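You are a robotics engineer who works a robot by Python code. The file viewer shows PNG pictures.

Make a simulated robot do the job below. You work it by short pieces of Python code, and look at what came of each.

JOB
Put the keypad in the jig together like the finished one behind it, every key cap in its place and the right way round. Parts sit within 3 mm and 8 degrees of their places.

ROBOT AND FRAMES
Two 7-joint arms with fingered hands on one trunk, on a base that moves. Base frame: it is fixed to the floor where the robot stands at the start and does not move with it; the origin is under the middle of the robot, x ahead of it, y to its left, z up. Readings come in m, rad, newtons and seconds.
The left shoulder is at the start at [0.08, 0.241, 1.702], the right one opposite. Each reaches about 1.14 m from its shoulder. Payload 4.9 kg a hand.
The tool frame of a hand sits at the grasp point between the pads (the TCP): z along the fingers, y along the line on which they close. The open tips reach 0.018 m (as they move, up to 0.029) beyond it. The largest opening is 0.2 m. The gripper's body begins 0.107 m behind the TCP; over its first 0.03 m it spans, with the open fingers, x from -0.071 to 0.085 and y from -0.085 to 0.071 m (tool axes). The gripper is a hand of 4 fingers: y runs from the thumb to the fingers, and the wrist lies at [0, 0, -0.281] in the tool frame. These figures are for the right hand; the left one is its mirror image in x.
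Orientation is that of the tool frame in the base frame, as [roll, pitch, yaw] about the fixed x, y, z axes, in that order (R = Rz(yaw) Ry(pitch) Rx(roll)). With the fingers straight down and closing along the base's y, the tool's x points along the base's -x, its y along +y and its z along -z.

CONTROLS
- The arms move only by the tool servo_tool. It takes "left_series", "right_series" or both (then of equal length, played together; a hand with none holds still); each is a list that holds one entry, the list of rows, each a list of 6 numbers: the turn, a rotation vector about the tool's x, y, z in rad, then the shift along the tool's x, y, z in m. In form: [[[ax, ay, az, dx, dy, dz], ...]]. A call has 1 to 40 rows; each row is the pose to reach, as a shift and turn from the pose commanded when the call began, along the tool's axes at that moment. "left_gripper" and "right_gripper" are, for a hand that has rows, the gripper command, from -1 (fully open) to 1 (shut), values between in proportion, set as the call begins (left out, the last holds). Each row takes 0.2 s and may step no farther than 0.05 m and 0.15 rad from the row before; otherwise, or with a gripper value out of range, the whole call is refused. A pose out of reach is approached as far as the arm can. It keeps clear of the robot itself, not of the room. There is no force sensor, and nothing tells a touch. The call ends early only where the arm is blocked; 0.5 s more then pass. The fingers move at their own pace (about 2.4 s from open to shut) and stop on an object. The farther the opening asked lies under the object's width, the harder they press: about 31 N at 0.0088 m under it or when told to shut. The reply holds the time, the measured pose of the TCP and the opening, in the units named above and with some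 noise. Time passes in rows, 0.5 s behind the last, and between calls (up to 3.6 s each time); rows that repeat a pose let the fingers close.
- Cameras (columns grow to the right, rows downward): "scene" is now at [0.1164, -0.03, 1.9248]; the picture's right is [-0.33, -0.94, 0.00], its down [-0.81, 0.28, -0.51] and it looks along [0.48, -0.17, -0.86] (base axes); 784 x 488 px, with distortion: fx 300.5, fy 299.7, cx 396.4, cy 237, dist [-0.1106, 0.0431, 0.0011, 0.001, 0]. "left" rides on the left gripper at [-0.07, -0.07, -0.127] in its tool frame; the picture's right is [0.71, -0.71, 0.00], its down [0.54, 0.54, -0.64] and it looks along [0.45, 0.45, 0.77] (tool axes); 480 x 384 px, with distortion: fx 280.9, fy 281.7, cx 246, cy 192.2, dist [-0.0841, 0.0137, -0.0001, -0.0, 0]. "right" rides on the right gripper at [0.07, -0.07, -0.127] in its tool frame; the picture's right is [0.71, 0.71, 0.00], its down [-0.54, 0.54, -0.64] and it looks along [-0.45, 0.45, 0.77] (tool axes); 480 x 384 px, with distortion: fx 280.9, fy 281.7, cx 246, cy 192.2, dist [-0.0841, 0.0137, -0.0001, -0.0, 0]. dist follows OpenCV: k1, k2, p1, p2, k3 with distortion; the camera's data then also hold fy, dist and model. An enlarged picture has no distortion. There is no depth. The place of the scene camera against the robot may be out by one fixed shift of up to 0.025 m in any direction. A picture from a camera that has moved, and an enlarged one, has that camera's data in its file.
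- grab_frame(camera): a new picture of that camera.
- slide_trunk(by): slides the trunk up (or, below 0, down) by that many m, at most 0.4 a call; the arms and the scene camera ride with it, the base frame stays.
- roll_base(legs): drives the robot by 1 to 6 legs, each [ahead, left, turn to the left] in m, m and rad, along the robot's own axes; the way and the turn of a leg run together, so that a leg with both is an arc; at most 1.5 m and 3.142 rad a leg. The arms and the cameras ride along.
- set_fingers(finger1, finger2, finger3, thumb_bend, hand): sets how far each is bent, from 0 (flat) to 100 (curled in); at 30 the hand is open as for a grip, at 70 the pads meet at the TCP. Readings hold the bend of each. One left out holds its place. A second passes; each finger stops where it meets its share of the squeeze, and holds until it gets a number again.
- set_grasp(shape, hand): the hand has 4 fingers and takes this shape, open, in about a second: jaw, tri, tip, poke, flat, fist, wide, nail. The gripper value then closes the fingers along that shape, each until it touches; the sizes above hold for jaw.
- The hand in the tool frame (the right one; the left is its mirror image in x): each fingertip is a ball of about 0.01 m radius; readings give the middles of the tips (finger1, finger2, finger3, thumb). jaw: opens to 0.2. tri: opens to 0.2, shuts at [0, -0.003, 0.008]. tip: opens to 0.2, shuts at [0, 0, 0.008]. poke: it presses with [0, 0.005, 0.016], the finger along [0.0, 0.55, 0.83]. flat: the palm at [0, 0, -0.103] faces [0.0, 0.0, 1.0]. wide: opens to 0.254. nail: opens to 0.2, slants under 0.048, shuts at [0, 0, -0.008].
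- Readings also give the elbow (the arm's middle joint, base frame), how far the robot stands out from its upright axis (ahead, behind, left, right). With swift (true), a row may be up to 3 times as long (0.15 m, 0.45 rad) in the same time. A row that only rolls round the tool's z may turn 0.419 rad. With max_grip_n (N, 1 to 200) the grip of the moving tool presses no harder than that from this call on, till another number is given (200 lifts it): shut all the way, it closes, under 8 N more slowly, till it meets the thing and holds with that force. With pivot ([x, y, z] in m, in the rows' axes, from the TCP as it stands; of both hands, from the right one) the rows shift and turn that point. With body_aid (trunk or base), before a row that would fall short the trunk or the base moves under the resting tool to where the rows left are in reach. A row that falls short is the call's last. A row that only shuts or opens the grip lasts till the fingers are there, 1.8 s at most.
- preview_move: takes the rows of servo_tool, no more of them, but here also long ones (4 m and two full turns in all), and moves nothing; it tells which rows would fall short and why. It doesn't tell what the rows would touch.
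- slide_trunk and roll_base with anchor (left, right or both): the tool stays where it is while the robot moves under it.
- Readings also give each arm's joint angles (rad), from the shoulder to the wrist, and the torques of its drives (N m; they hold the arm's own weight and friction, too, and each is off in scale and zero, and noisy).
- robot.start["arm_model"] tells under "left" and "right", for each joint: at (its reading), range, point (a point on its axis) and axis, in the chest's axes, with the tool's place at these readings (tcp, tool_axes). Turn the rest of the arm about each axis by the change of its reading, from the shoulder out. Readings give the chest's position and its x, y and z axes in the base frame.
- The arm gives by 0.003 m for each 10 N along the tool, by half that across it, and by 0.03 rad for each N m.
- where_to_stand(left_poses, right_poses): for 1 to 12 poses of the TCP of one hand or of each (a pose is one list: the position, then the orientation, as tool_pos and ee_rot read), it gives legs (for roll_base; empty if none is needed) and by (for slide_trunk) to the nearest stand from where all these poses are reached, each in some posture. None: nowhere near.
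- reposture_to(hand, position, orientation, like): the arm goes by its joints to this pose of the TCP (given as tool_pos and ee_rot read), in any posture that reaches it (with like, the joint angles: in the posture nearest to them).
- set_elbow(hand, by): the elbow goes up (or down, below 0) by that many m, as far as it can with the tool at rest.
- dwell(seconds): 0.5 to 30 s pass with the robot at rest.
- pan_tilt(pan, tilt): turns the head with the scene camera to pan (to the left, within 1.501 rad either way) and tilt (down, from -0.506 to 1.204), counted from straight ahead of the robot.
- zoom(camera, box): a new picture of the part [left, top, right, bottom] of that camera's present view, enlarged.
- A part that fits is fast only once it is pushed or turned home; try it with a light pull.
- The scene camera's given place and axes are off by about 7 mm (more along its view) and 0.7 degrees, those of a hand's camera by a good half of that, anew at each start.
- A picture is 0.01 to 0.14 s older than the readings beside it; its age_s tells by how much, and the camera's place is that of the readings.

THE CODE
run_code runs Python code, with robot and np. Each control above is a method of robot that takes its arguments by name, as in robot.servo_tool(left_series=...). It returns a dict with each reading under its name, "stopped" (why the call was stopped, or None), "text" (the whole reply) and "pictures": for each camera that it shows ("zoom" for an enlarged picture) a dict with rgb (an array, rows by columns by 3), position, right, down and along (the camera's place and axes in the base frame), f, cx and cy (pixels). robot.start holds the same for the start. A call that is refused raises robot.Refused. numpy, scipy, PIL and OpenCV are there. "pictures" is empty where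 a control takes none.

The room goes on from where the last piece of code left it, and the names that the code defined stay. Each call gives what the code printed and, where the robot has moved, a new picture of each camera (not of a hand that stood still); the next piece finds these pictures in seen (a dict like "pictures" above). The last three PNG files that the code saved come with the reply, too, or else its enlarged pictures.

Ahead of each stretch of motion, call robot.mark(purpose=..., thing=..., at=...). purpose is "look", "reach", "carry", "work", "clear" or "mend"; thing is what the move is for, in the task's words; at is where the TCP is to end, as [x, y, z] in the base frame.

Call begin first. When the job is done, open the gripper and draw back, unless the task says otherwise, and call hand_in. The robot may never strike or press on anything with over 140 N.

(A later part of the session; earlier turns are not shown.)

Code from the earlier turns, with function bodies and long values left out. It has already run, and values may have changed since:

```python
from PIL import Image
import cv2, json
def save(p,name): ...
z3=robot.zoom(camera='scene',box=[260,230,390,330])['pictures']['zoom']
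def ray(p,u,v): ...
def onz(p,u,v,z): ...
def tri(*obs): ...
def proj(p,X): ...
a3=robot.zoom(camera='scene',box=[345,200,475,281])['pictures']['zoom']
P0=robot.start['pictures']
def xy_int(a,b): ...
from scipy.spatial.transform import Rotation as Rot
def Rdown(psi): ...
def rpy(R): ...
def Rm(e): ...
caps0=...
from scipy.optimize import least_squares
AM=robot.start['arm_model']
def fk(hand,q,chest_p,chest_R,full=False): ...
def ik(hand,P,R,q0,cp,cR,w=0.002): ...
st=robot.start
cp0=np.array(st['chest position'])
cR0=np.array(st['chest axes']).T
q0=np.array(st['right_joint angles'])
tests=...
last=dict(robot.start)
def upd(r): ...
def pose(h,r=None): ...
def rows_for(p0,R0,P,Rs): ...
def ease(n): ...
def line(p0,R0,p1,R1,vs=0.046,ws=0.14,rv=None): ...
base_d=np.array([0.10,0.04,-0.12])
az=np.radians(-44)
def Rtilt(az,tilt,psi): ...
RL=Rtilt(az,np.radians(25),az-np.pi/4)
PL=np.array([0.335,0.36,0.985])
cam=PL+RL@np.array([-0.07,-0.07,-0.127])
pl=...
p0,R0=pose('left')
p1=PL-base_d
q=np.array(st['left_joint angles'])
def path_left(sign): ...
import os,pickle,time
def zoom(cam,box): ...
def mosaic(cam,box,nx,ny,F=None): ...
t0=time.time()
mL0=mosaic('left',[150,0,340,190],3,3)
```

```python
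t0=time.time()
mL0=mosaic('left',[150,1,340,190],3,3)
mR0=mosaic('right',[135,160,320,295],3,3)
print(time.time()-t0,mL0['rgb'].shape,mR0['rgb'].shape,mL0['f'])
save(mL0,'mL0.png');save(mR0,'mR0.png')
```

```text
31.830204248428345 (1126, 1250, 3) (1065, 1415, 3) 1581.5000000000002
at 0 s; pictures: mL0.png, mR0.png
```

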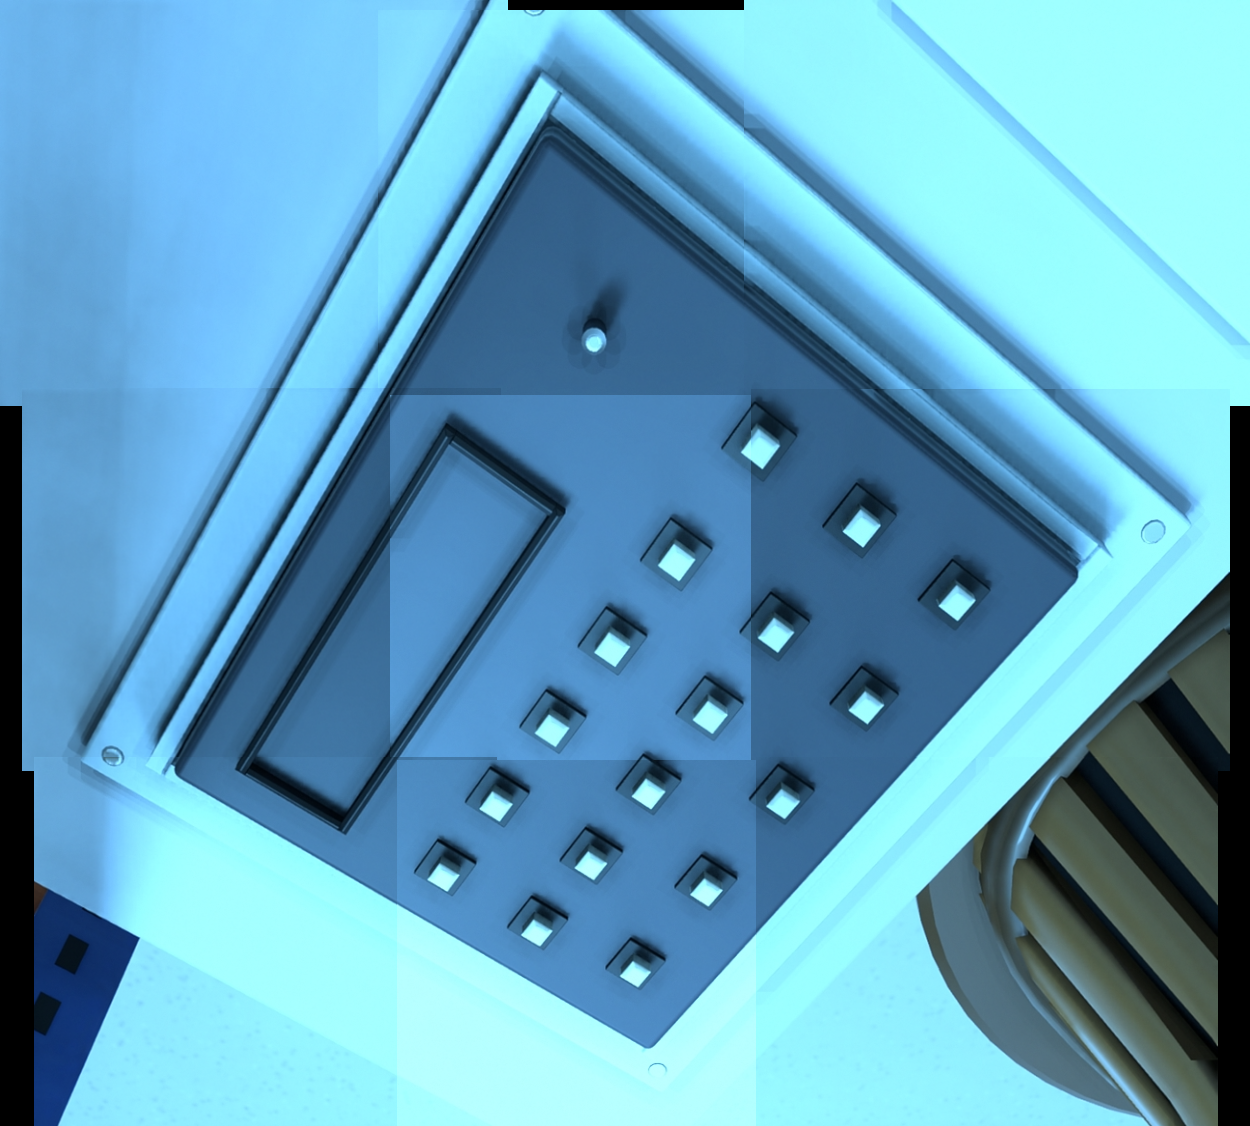

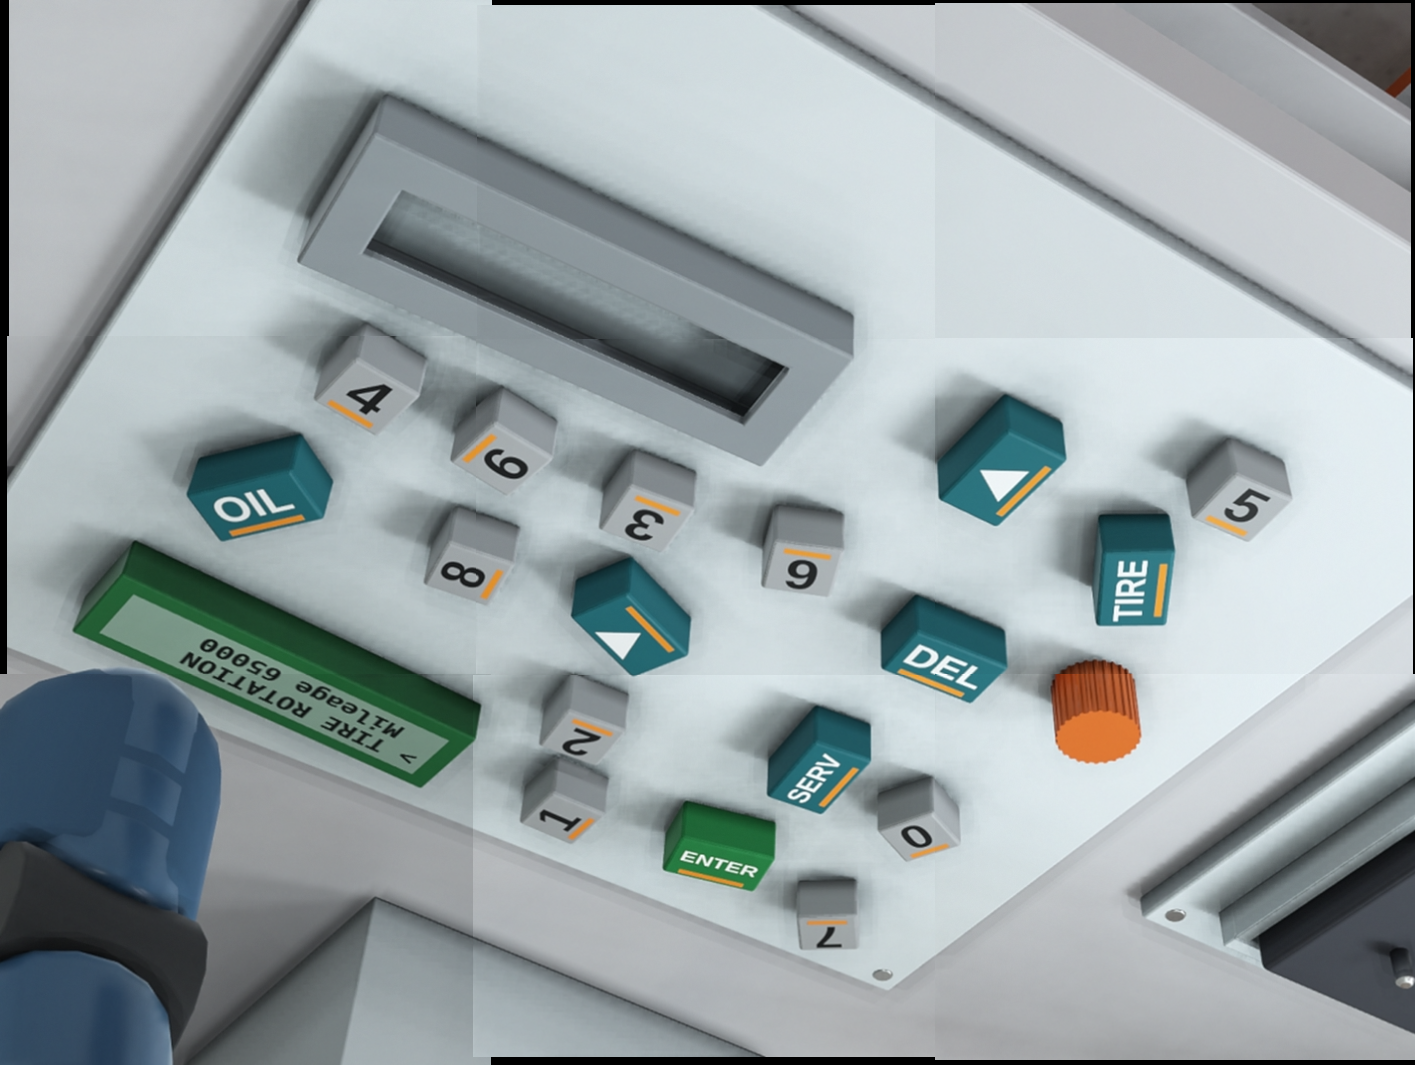

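```python
P,Rs=path_left(-1)
robot.mark(purpose='clear',thing='left hand away from the jig and the finished keypad',at=[float(x) for x in p1])
r=upd(robot.servo_tool(left_series=[rows_for(p0,R0,P,Rs)]))
print(r['stopped'],r['left_tool_pos'],r['left_ee_rot'],rpy(RL),r['left_elbow'])
robot.mark(purpose='reach',thing='key caps on the tray',at=[0.572,-0.366,1.114])
r=upd(robot.roll_base(legs=[[0.10,0.04,0.0]]))
print(r['text'])
```

```text
None [0.2338, 0.3196, 1.104] [2.82, -0.307, 0.071] [ 2.8231 -0.3035  0.0666] [-0.2408, 0.4724, 1.4921]
time: 8.3
left_tool_pos: [0.3355, 0.3635, 1.1031]
left_ee_rot: [2.82, -0.305, 0.072]
left_gripper_width: 0.2
left_shape: jaw
left_bend: [30.0, 30.0, 30.0, 30.0]
left_fingertips: [[-0.1097, -0.0003, 0.0078], [-0.0003, 0.1098, 0.0081], [0.1104, 0.0002, 0.0071], [-0.0003, -0.1095, 0.0075]]
left_joint angles: [-0.583, -1.162, 0.518, 2.416, 0.747, -0.965, -1.419]
left_joint torques: [1.56, -19.08, 2.2, 16.03, 0.69, 0.43, -0.06]
left_elbow: [-0.1389, 0.5192, 1.4908]
right_tool_pos: [0.576, -0.3618, 1.1132]
right_ee_rot: [-3.139, 0.0, -3.14]
right_gripper_width: 0.1997
right_shape: jaw
right_bend: [30.0, 30.0, 30.0, 30.0]
right_fingertips: [[0.1092, -0.0006, 0.0074], [0.0003, 0.1084, 0.008], [-0.1088, 0.0002, 0.0079], [-0.0001, -0.1103, 0.0076]]
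right_joint angles: [0.239, -0.016, 0.159, 2.035, 0.003, -2.014, -1.967]
right_joint torques: [0.7, 12.56, 1.1, 13.02, 0.03, -0.15, 0.07]
right_elbow: [0.2121, -0.2139, 1.2538]
trunk travel left (down, up): [-0.719, 0.121]
robot x, y, heading: [0.1007, 0.0415, 0.001]
stands out: [0.596, 0.321, 0.562, 0.526]
chest position: [0.1054, 0.0434, 1.7015]
chest axes: [[1.0, 0.0018, -0.003], [-0.0018, 1.0, -0.0015], [0.003, 0.0015, 1.0]]
head pan, tilt: [-0.337, 1.033]
at 8 s; pictures: scene, right, left
```

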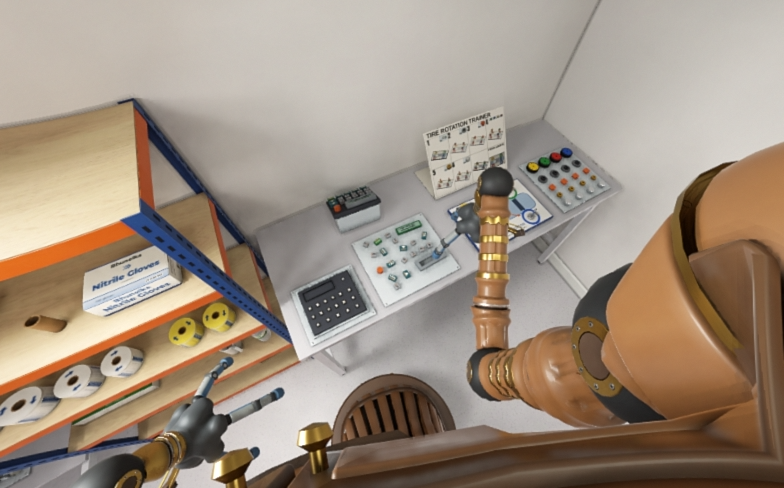

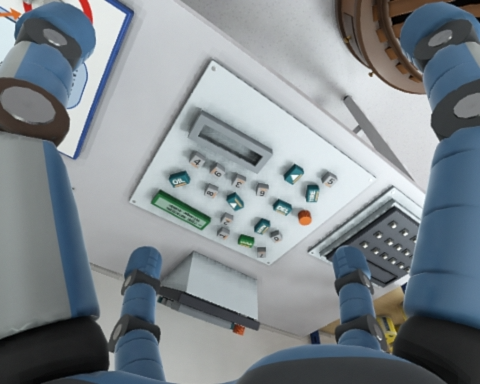

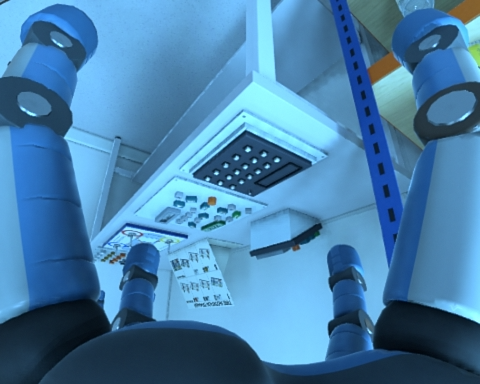

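```python
S1=dict(seen)
c1=zoom('scene',[318,180,392,226]);save(c1,'c1.png')
mS1=mosaic('scene',[285,205,470,352],2,2);save(mS1,'mS1.png')
mR1=mosaic('right',[140,100,345,270],3,3);save(mR1,'mR1.png')
mL1=mosaic('left',[165,115,335,260],2,2)
```

```text
at 8 s; pictures: c1.png, mS1.png, mR1.png
```

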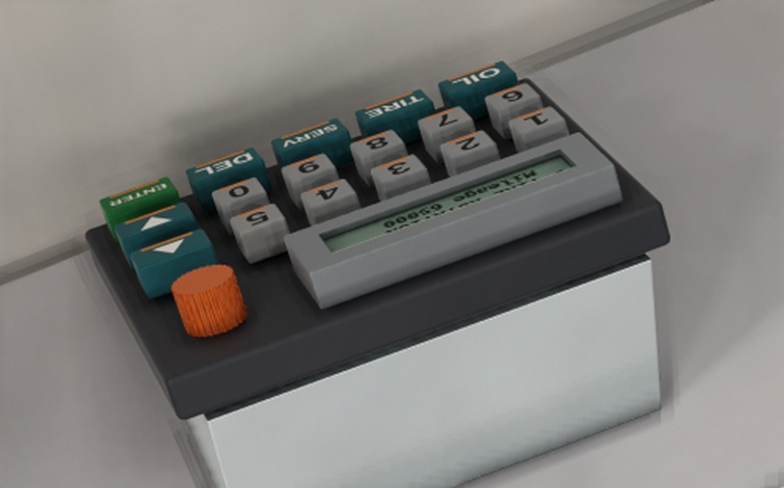

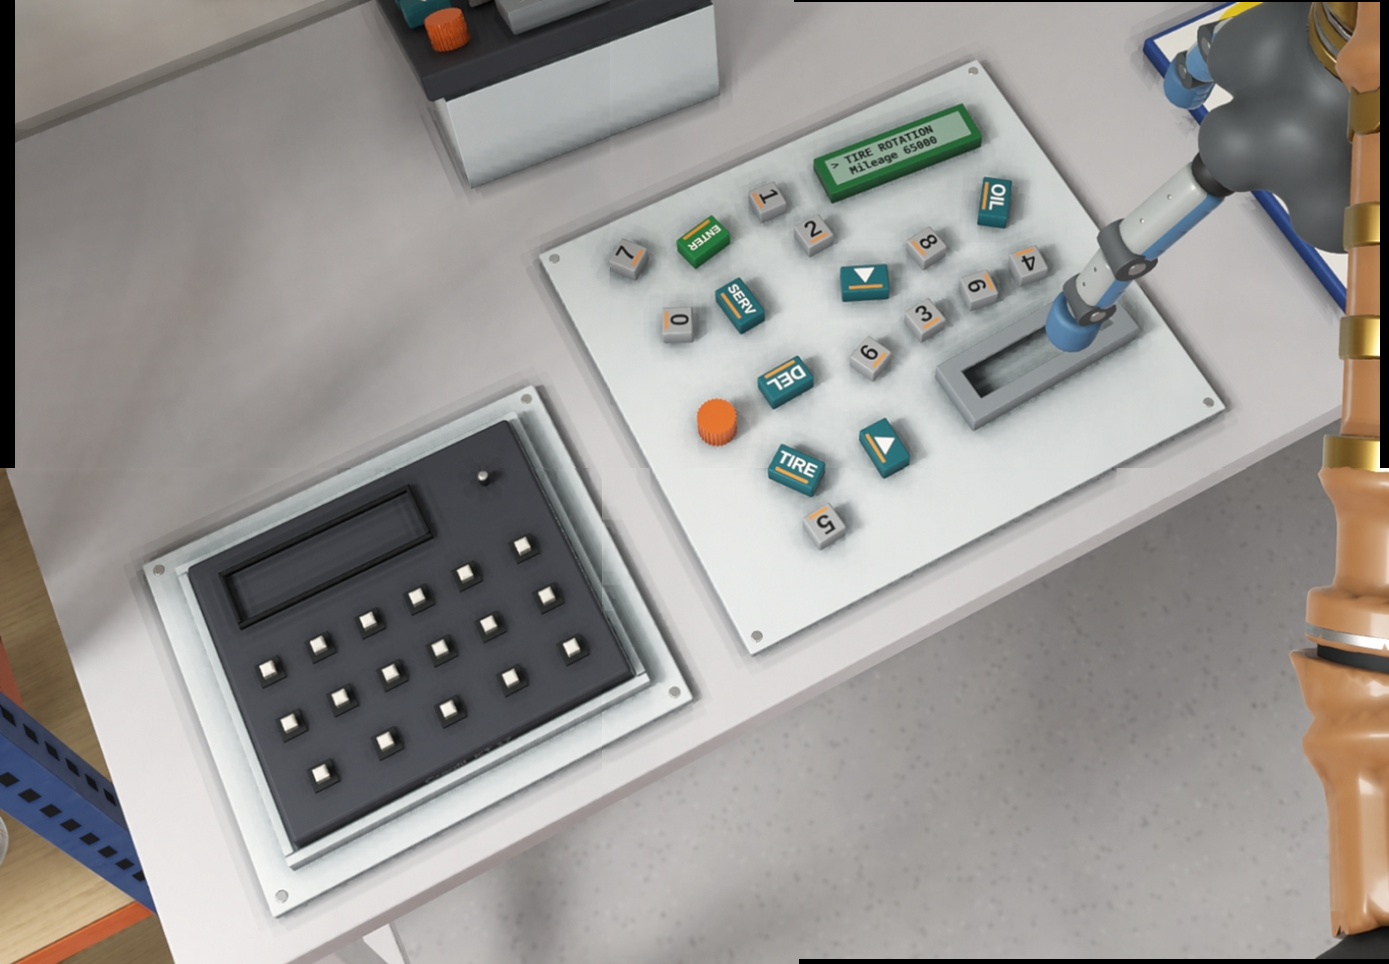

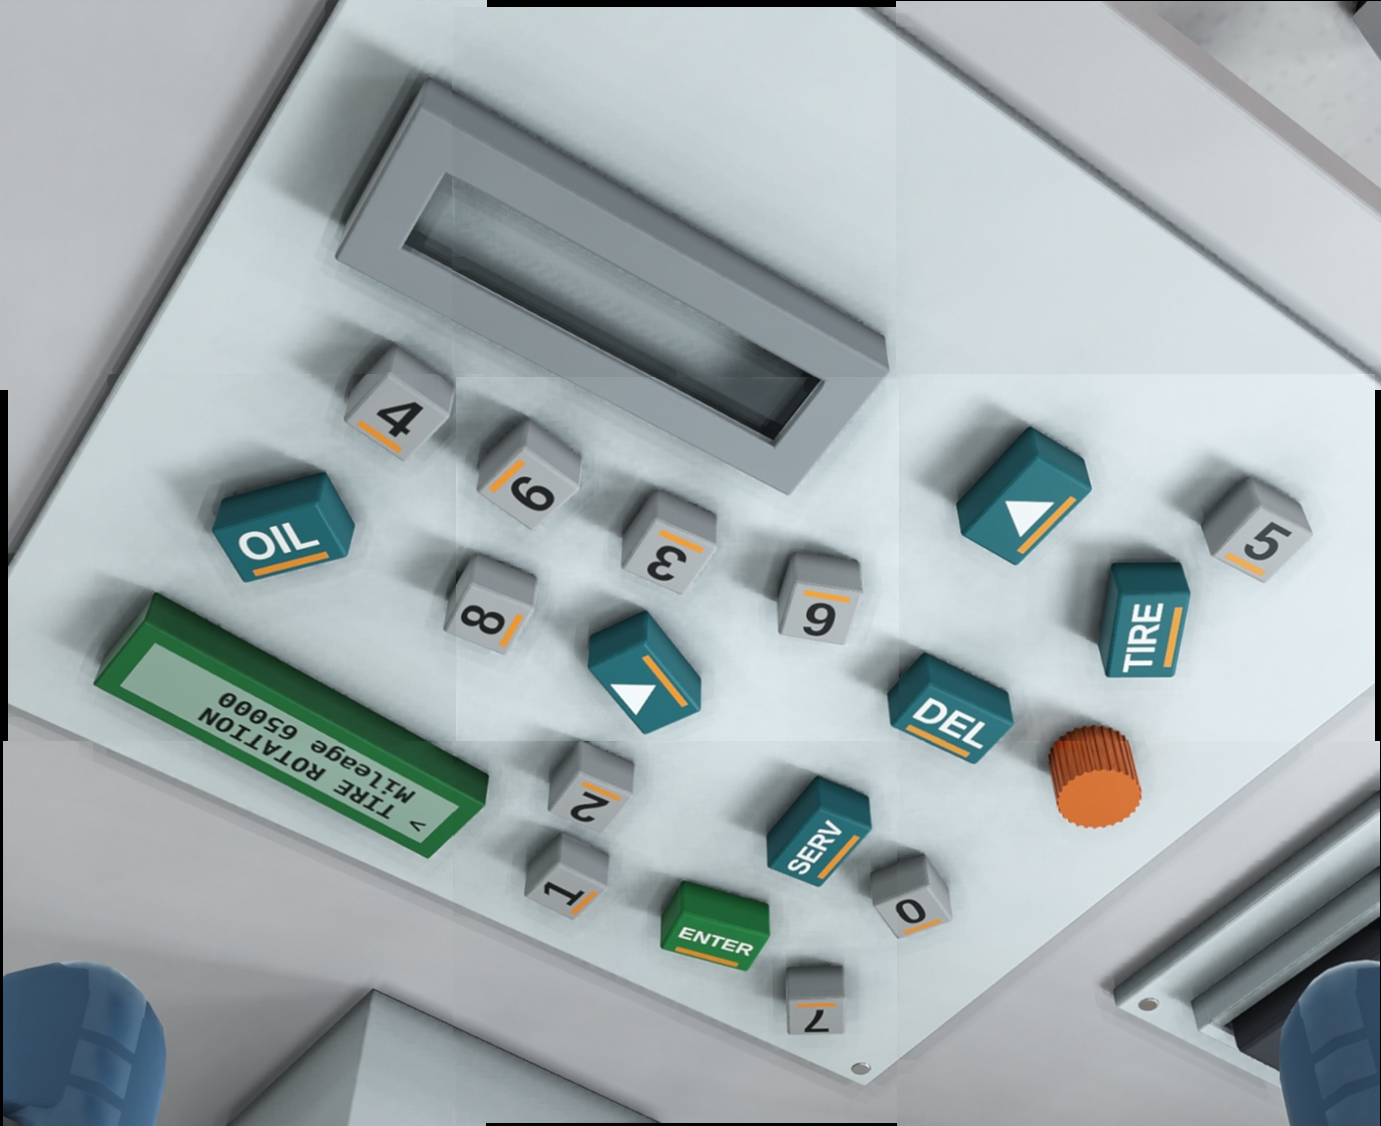

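```python
# rectified model view
src=np.float32([[519,103],[131,259],[101,206],[441,77]])
im=cv2.resize(c1['rgb'],None,fx=1,fy=1)
M=cv2.getPerspectiveTransform(np.float32([[558,118],[134,262],[102,203],[505,63]]),np.float32([[100,200],[900,200],[900,500],[100,500]]))
Image.fromarray(cv2.warpPerspective(c1['rgb'],M,(1000,600),flags=cv2.INTER_CUBIC)).save('model_rect.png')
def crop(p,box,s=3,name=None,grid=True):
    l,t,r,b=box;im=cv2.resize(p['rgb'][t:b,l:r],None,fx=s,fy=s,interpolation=cv2.INTER_CUBIC)
    if name: Image.fromarray(im).save(name)
    return im
crop(mL0,(400,740,740,1010),3,'cropL.png')
save(mL1,'mL1.png')
```

```text
at 8 s; pictures: model_rect.png, cropL.png, mL1.png
```

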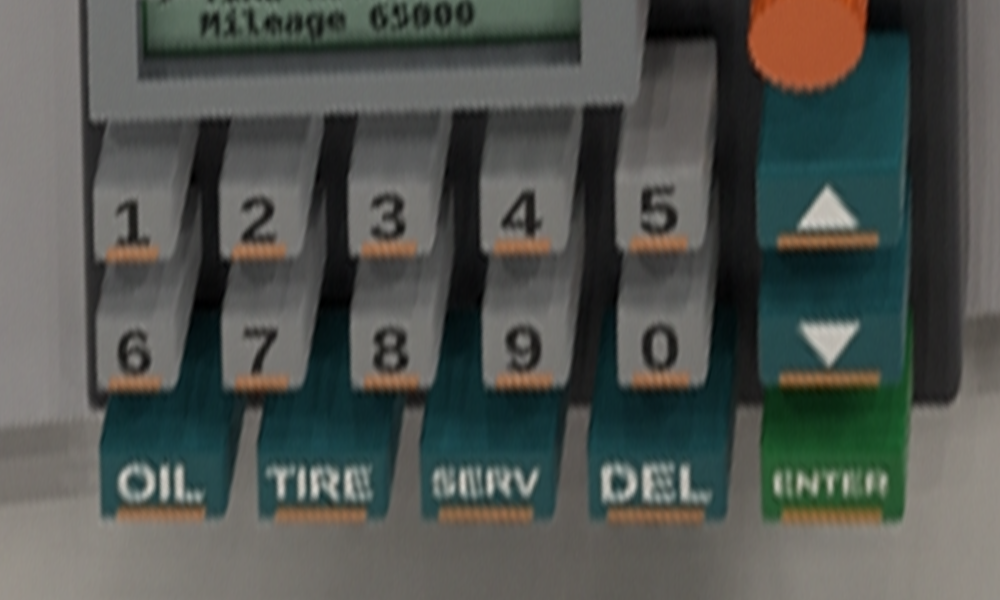

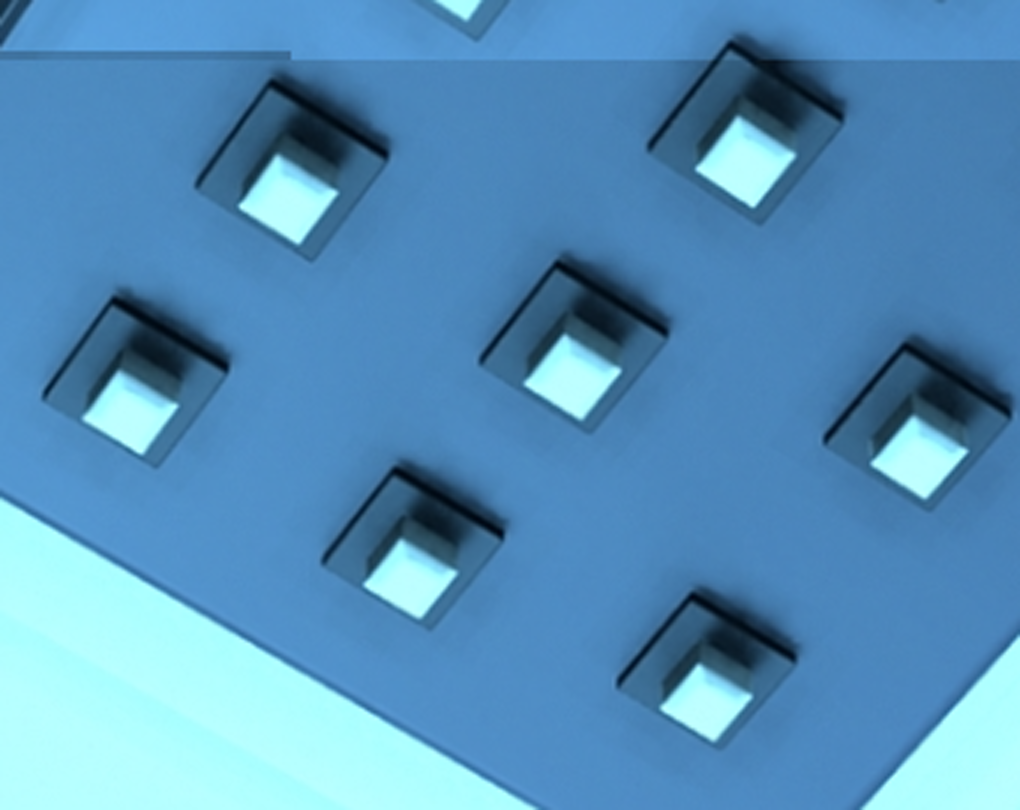

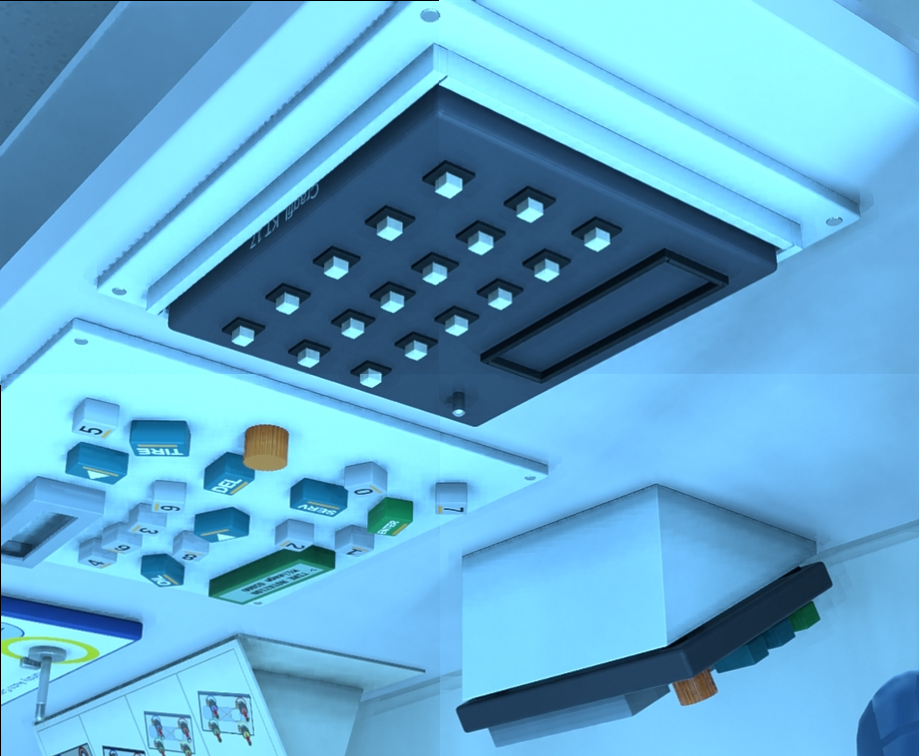

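```python
robot.mark(purpose='reach',thing='key caps on the tray',at=[0.576,-0.362,0.993])
r=upd(robot.slide_trunk(by=-0.12))
r=upd(robot.set_grasp(shape='nail',hand='right'))
print(r['text'])
```

```text
time: 11.2
left_tool_pos: [0.3324, 0.361, 0.9854]
left_ee_rot: [2.823, -0.306, 0.073]
left_gripper_width: 0.2
left_shape: jaw
left_bend: [30.0, 30.0, 30.0, 30.0]
left_fingertips: [[-0.1097, -0.0003, 0.0078], [-0.0003, 0.1098, 0.0081], [0.1104, 0.0002, 0.0071], [-0.0003, -0.1095, 0.0075]]
left_joint angles: [-0.585, -1.162, 0.518, 2.416, 0.747, -0.965, -1.417]
left_joint torques: [0.88, -17.85, 2.81, 15.41, 0.56, 0.41, -0.08]
left_elbow: [-0.1404, 0.5173, 1.3722]
right_tool_pos: [0.5732, -0.3639, 0.9921]
right_ee_rot: [-3.141, 0.002, -3.14]
right_gripper_width: 0.1997
right_shape: nail
right_bend: [0.0, 30.0, 0.0, 30.0]
right_fingertips: [[0.1433, 0.0001, -0.0111], [0.0003, 0.1084, 0.008], [-0.1426, -0.0003, -0.011], [-0.0001, -0.1103, 0.0076]]
right_joint angles: [0.218, -0.016, 0.178, 2.033, 0.003, -2.014, -1.965]
right_joint torques: [0.22, 13.43, 0.65, 12.46, -0.02, 0.02, 0.08]
right_elbow: [0.2101, -0.2153, 1.1339]
trunk travel left (down, up): [-0.599, 0.241]
robot x, y, heading: [0.0986, 0.0407, 0.003]
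stands out: [0.631, 0.324, 0.561, 0.527]
chest position: [0.1004, 0.0413, 1.581]
chest axes: [[1.0, 0.0018, -0.0008], [-0.0018, 1.0, -0.0006], [0.0008, 0.0006, 1.0]]
head pan, tilt: [-0.337, 1.033]
at 11 s; pictures: scene, right, left
```

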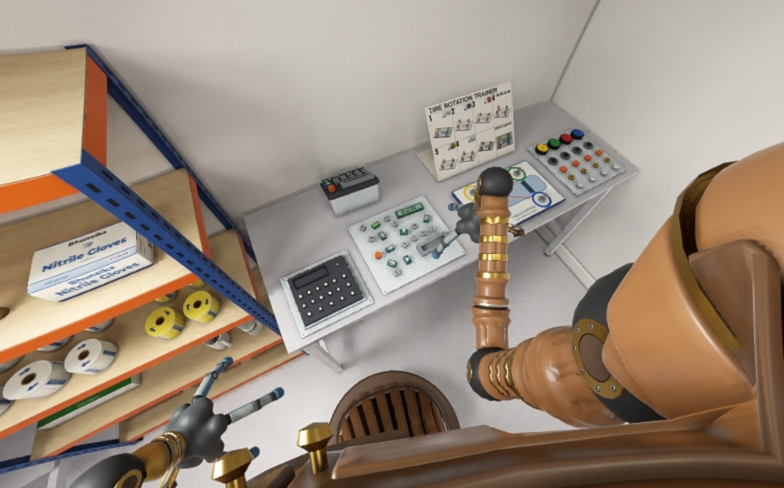

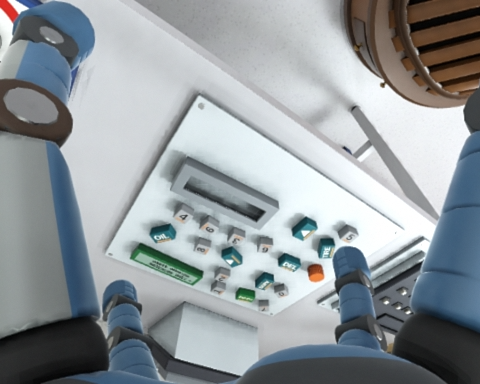

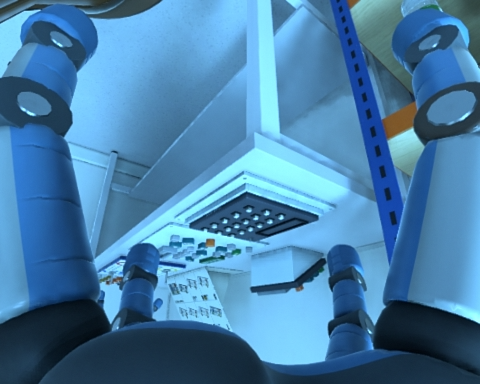

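```python
S2=dict(seen)
mR2=mosaic('right',[125,150,365,315],3,3);save(mR2,'mR2.png')
mS2=mosaic('scene',[275,190,470,340],2,2);save(mS2,'mS2.png')
mL2=mosaic('left',[165,165,340,265],3,2);save(mL2,'mL2.png')
for m in (mR2,mS2,mL2): print({a:b for a,b in m.items() if a!='rgb'})
r=robot.grab_frame(camera='right');print(r.keys(), r['text'][:600])
```

```text
{'position': array([ 0.5029, -0.434 ,  1.1195]), 'right': array([-0.7069,  0.7073, -0.0028]), 'down': array([0.5405, 0.5427, 0.6429]), 'along': array([ 0.4563,  0.453 , -0.766 ]), 'f': np.float64(1604.0888888888887), 'cx': np.float64(719.362603279522), 'cy': np.float64(277.28079347268977)}
{'position': array([0.2102, 0.0139, 1.8039]), 'right': array([-0.3291, -0.9443,  0.0008]), 'down': array([-0.8118,  0.2825, -0.5111]), 'along': array([ 0.4824, -0.1689, -0.8595]), 'f': np.float64(1857.6750000000002), 'cx': np.float64(859.5136885559627), 'cy': np.float64(304.50250389763994)}
{'position': array([0.2283, 0.4598, 1.058 ]), 'right': array([0.6899, 0.7239, 0.0005]), 'down': array([ 0.3033, -0.2898,  0.9077]), 'along': array([ 0.6573, -0.6261, -0.4195]), 'f': np.float64(2056.7000000000003), 'cx': np.float64(624.8801282051284), 'cy': np.float64(208.18865293031394)}
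dict_keys(['stopped', 'text', 'taken', 'pictures']) taken
at 11 s; pictures: mR2.png, mS2.png, mL2.png
```

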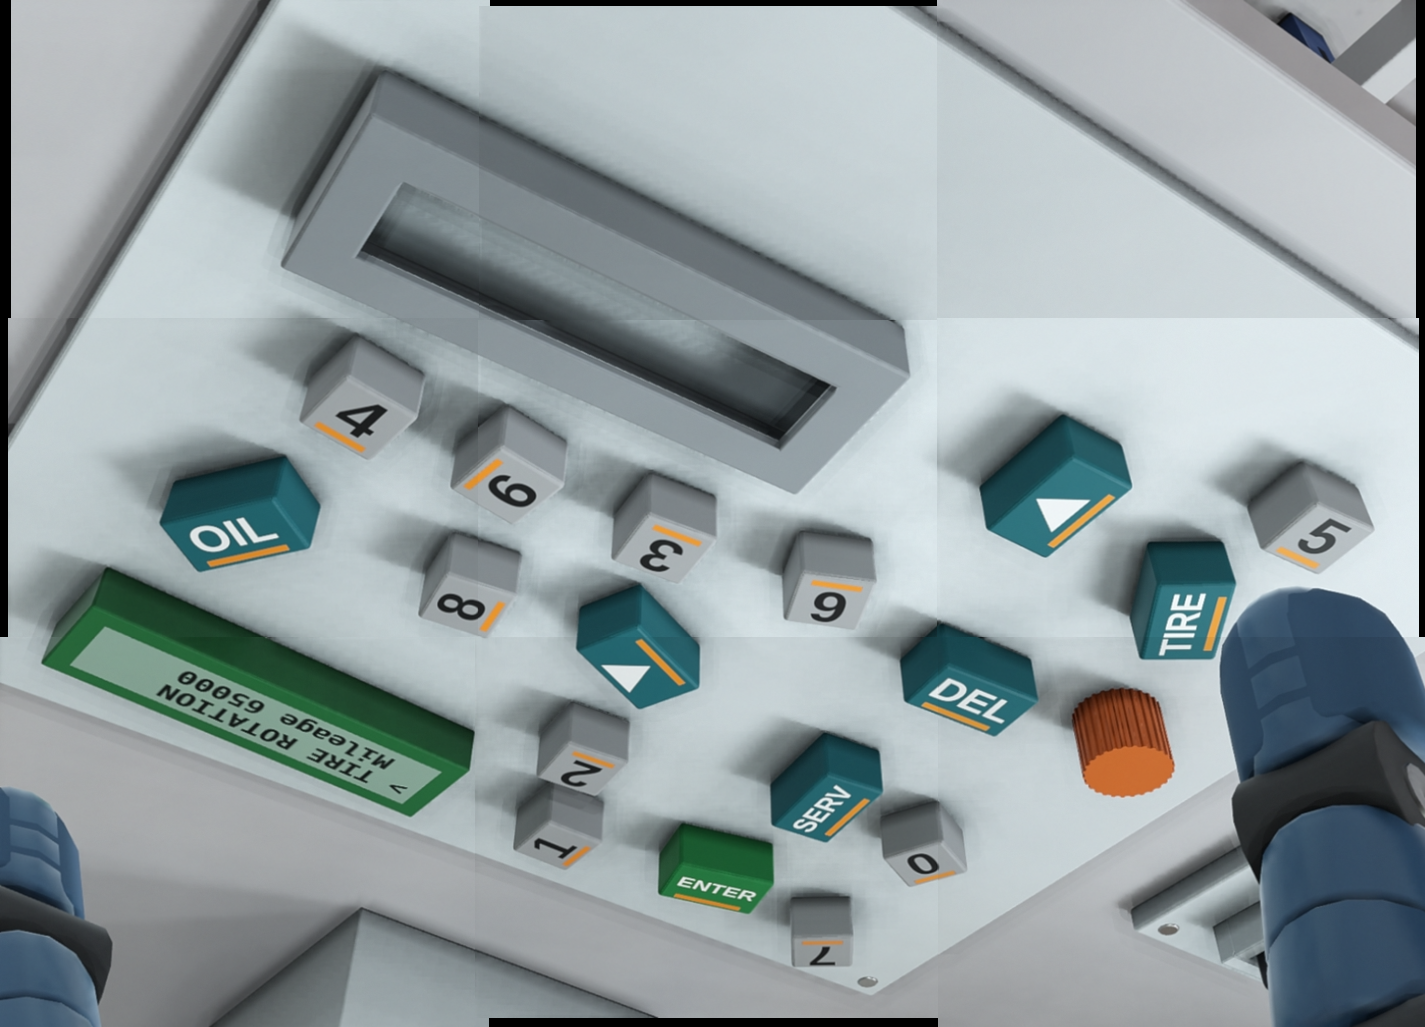

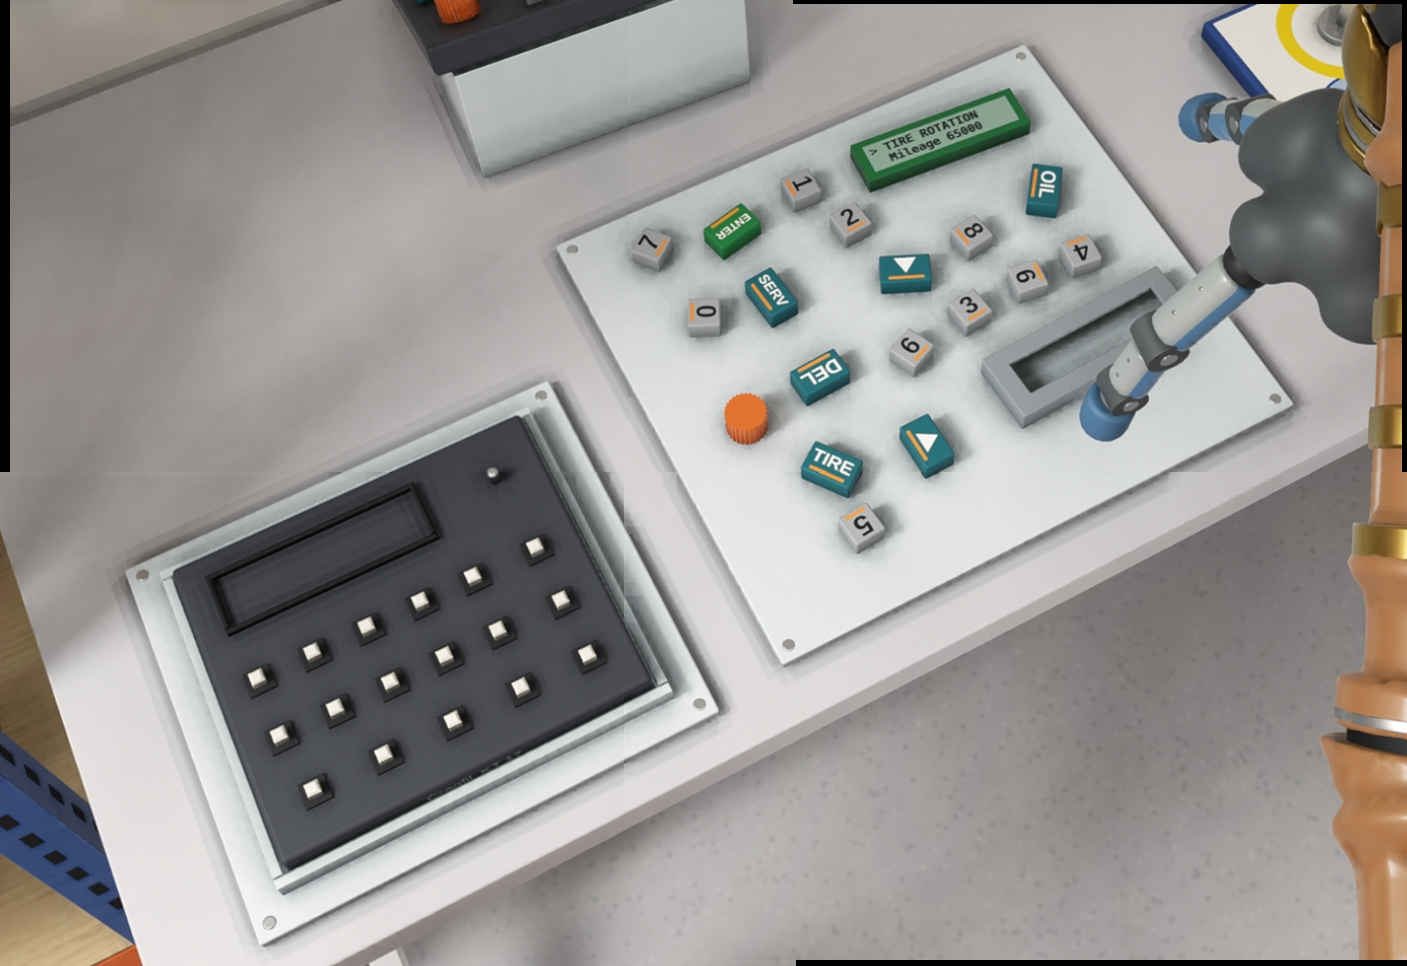

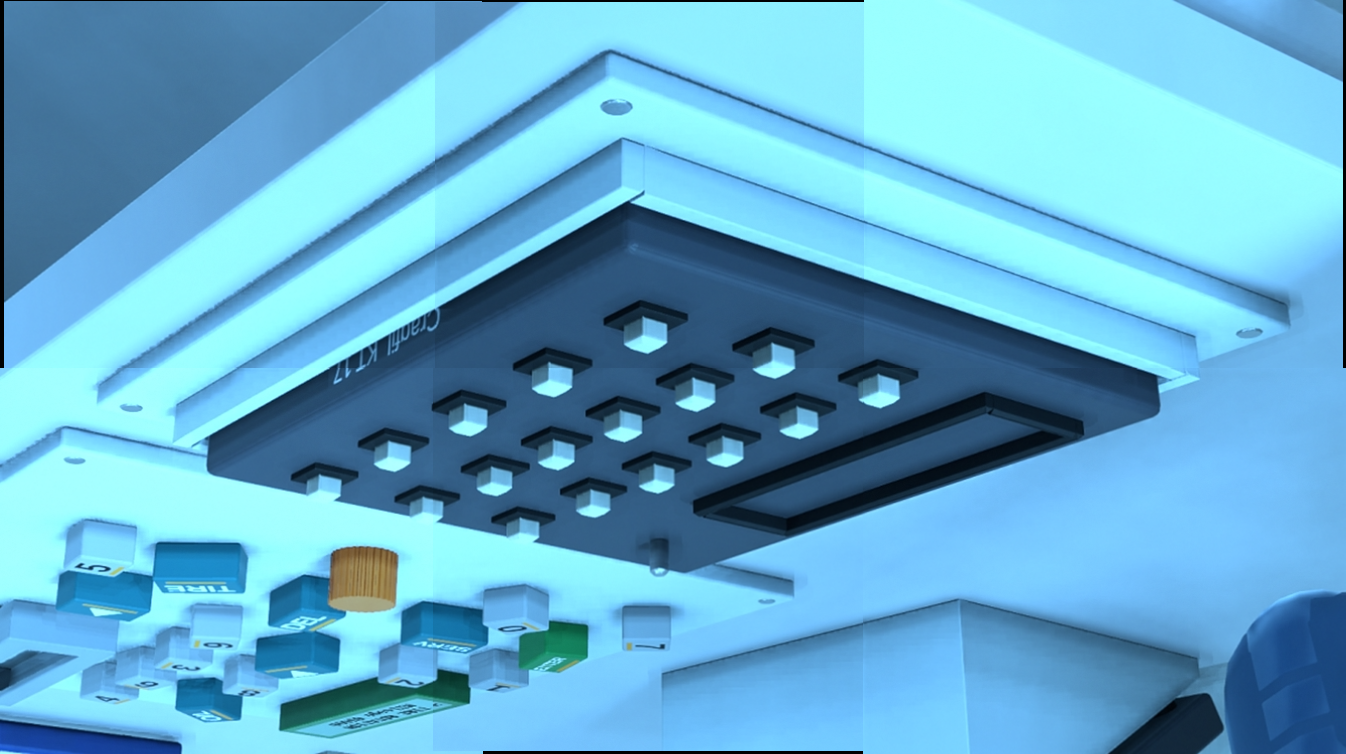

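```python
def camR(p):
    M=np.stack([p['right'],p['down'],p['along']],1);U,_,Vt=np.linalg.svd(M);return U@Vt
def rel(p,P,R): return R.T@(p['position']-P), Rot.from_matrix(R.T@camR(p)).as_rotvec()
for p,P,e in [(P0['right'],[0.4723, -0.4063, 1.1138],[-3.14, 0.005, 3.141]),(S1['right'],[0.576, -0.3618, 1.1132],[-3.139, 0.0, -3.14]),(S2['right'],[0.5732, -0.3639, 0.9921],[-3.141, 0.002, -3.14]),(mR2,[0.5732, -0.3639, 0.9921],[-3.141, 0.002, -3.14])]:
    print(p['position'],rel(p,np.array(P),Rm(e)))
print(r['pictures']['right']['position'])
def orange(p,left=False):
    a=p['rgb'].astype(float);R,G,B=a[...,0],a[...,1],a[...,2]
    return np.clip((R-B)/(R+B+1e-6),0,1)*(G>0.5*R)*(G<0.9*R+5)
def stripes(p,minA=30):
    o=orange(p);m=(o>0.2).astype(np.uint8)
    n,lab,stt,cen=cv2.connectedComponentsWithStats(m);out=[]
    for i in range(1,n):
        if stt[i,4]<minA: continue
        ys,xs=np.nonzero(lab==i);C=np.cov(np.stack([xs,ys]));w,V=np.linalg.eigh(C)
        if w[1]/max(w[0],1e-6)<6: continue
        out.append(dict(c=cen[i],ax=V[:,1],L=np.sqrt(12*w[1]),W=np.sqrt(12*w[0]),xs=xs,ys=ys))
    return out
capnames=[k for k in caps0 if k not in('knob','disp','bezel')]
cap_xy={k:onz(a3,*caps0[k],0.872) for k in caps0}
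views={'R0':('right',mR0),'R1':('right',mR1),'R2':('right',mR2),'S0':('scene',a3),'S1':('scene',mS1),'S2':('scene',mS2),'L0':('left',mL0),'L1':('left',mL1),'L2':('left',mL2),'S0b':('scene',z3)}
obs=[]
for vn in ('R0','R1','R2','S0','S1','S2'):
    p=views[vn][1];got=[]
    for s in stripes(p):
        X=onz(p,*s['c'],0.872);k=min(capnames,key=lambda k:np.linalg.norm(cap_xy[k]-X));d=np.linalg.norm(cap_xy[k]-X)
        if d<0.02: obs.append((vn,'st_'+k,s['c']));got.append((k,round(d*1000),round(s['L']),round(s['W'],1)))
    print(vn,got)
```

```text
[ 0.4033 -0.4772  1.24  ] (array([ 0.0683, -0.0711, -0.1264]), array([-0.6602, -0.2745,  0.7542]))
[ 0.5056 -0.4315  1.2394] (array([ 0.0705, -0.0699, -0.126 ]), array([-0.6616, -0.2785,  0.7528]))
[ 0.5029 -0.434   1.1195] (array([ 0.0702, -0.0701, -0.1275]), array([-0.6599, -0.2751,  0.7541]))
[ 0.5029 -0.434   1.1195] (array([ 0.0702, -0.0701, -0.1275]), array([-0.6599, -0.2751,  0.7541]))
[ 0.5029 -0.434   1.1195]
R0 [('9', 20, 39, np.float64(7.2)), ('UP', 10, 68, np.float64(6.5)), ('3', 11, 46, np.float64(5.7)), ('OIL', 18, 74, np.float64(6.2)), ('5', 18, 42, np.float64(5.8)), ('6', 12, 46, np.float64(5.3)), ('TIRE', 6, 52, np.float64(7.1)), ('8', 12, 33, np.float64(7.2)), ('DN', 8, 60, np.float64(6.2)), ('DEL', 19, 67, np.float64(5.2)), ('2', 10, 41, np.float64(5.0)), ('SERV', 10, 51, np.float64(5.9)), ('1', 13, 30, np.float64(5.8)), ('0', 14, 38, np.float64(4.4)), ('7', 13, 39, np.float64(4.0))]
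R1 [('9', 18, 43, np.float64(7.5)), ('UP', 8, 75, np.float64(6.3)), ('3', 9, 46, np.float64(6.4)), ('OIL', 17, 75, np.float64(6.7)), ('5', 16, 40, np.float64(6.4)), ('6', 11, 46, np.float64(5.9)), ('TIRE', 4, 59, np.float64(6.8)), ('8', 11, 36, np.float64(7.2)), ('DN', 6, 62, np.float64(6.6)), ('DEL', 18, 65, np.float64(5.7)), ('2', 9, 40, np.float64(5.3)), ('SERV', 9, 54, np.float64(5.8)), ('1', 12, 32, np.float64(5.8)), ('0', 13, 38, np.float64(4.6)), ('ENTER', 18, 63, np.float64(4.6)), ('7', 12, 39, np.float64(4.1))]
R2 [('9', 18, 44, np.float64(7.6)), ('UP', 7, 78, np.float64(6.4)), ('3', 10, 49, np.float64(6.1)), ('OIL', 15, 80, np.float64(6.4)), ('5', 15, 42, np.float64(6.3)), ('6', 12, 50, np.float64(5.5)), ('TIRE', 4, 54, np.float64(7.3)), ('8', 9, 34, np.float64(7.6)), ('DN', 6, 61, np.float64(6.3)), ('DEL', 17, 67, np.float64(5.4)), ('2', 9, 42, np.float64(4.8)), ('SERV', 7, 53, np.float64(5.7)), ('1', 10, 30, np.float64(5.4)), ('0', 11, 40, np.float64(4.0)), ('ENTER', 17, 64, np.float64(4.1)), ('7', 12, 38, np.float64(3.8))]
S0 [('OIL', 8, 23, np.float64(3.5)), ('1', 7, 14, np.float64(3.3)), ('ENTER', 8, 27, np.float64(3.2)), ('2', 5, 16, np.float64(3.0)), ('8', 6, 16, np.float64(3.2)), ('4', 8, 16, np.float64(3.0)), ('7', 5, 16, np.float64(3.2)), ('9', 7, 15, np.float64(3.2)), ('DN', 6, 28, np.float64(2.9)), ('SERV', 6, 25, np.float64(3.3)), ('0', 7, 14, np.float64(3.6)), ('3', 6, 16, np.float64(2.9)), ('6', 6, 16, np.float64(3.0)), ('DEL', 8, 28, np.float64(3.2)), ('UP', 6, 27, np.float64(3.2)), ('TIRE', 6, 29, np.float64(3.0)), ('5', 8, 18, np.float64(3.1))]
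S1 [('OIL', 9, 26, np.float64(3.7)), ('1', 8, 16, np.float64(3.5)), ('ENTER', 8, 30, np.float64(3.4)), ('2', 5, 17, np.float64(3.3)), ('8', 8, 18, np.float64(3.3)), ('4', 8, 18, np.float64(3.3)), ('7', 4, 17, np.float64(3.7)), ('9', 5, 17, np.float64(3.6)), ('DN', 7, 32, np.float64(3.2)), ('SERV', 7, 28, np.float64(3.5)), ('0', 8, 17, np.float64(2.8)), ('3', 6, 18, np.float64(3.4)), ('6', 6, 17, np.float64(3.6)), ('DEL', 8, 31, np.float64(3.6)), ('UP', 8, 31, np.float64(3.5)), ('TIRE', 8, 33, np.float64(3.4)), ('5', 8, 19, np.float64(3.6))]
S2 [('OIL', 8, 27, np.float64(3.9)), ('1', 7, 17, np.float64(3.7)), ('ENTER', 9, 32, np.float64(3.6)), ('2', 5, 18, np.float64(3.5)), ('8', 6, 18, np.float64(3.5)), ('4', 9, 19, np.float64(3.4)), ('7', 5, 18, np.float64(3.8)), ('9', 7, 17, np.float64(3.6)), ('DN', 6, 34, np.float64(3.3)), ('SERV', 6, 30, np.float64(3.7)), ('0', 8, 17, np.float64(4.1)), ('3', 6, 19, np.float64(3.5)), ('6', 6, 19, np.float64(3.7)), ('DEL', 9, 33, np.float64(3.7)), ('UP', 6, 33, np.float64(3.8)), ('TIRE', 6, 35, np.float64(3.8)), ('5', 8, 21, np.float64(3.7))]
at 11 s; pictures: none, as the robot has not moved
```

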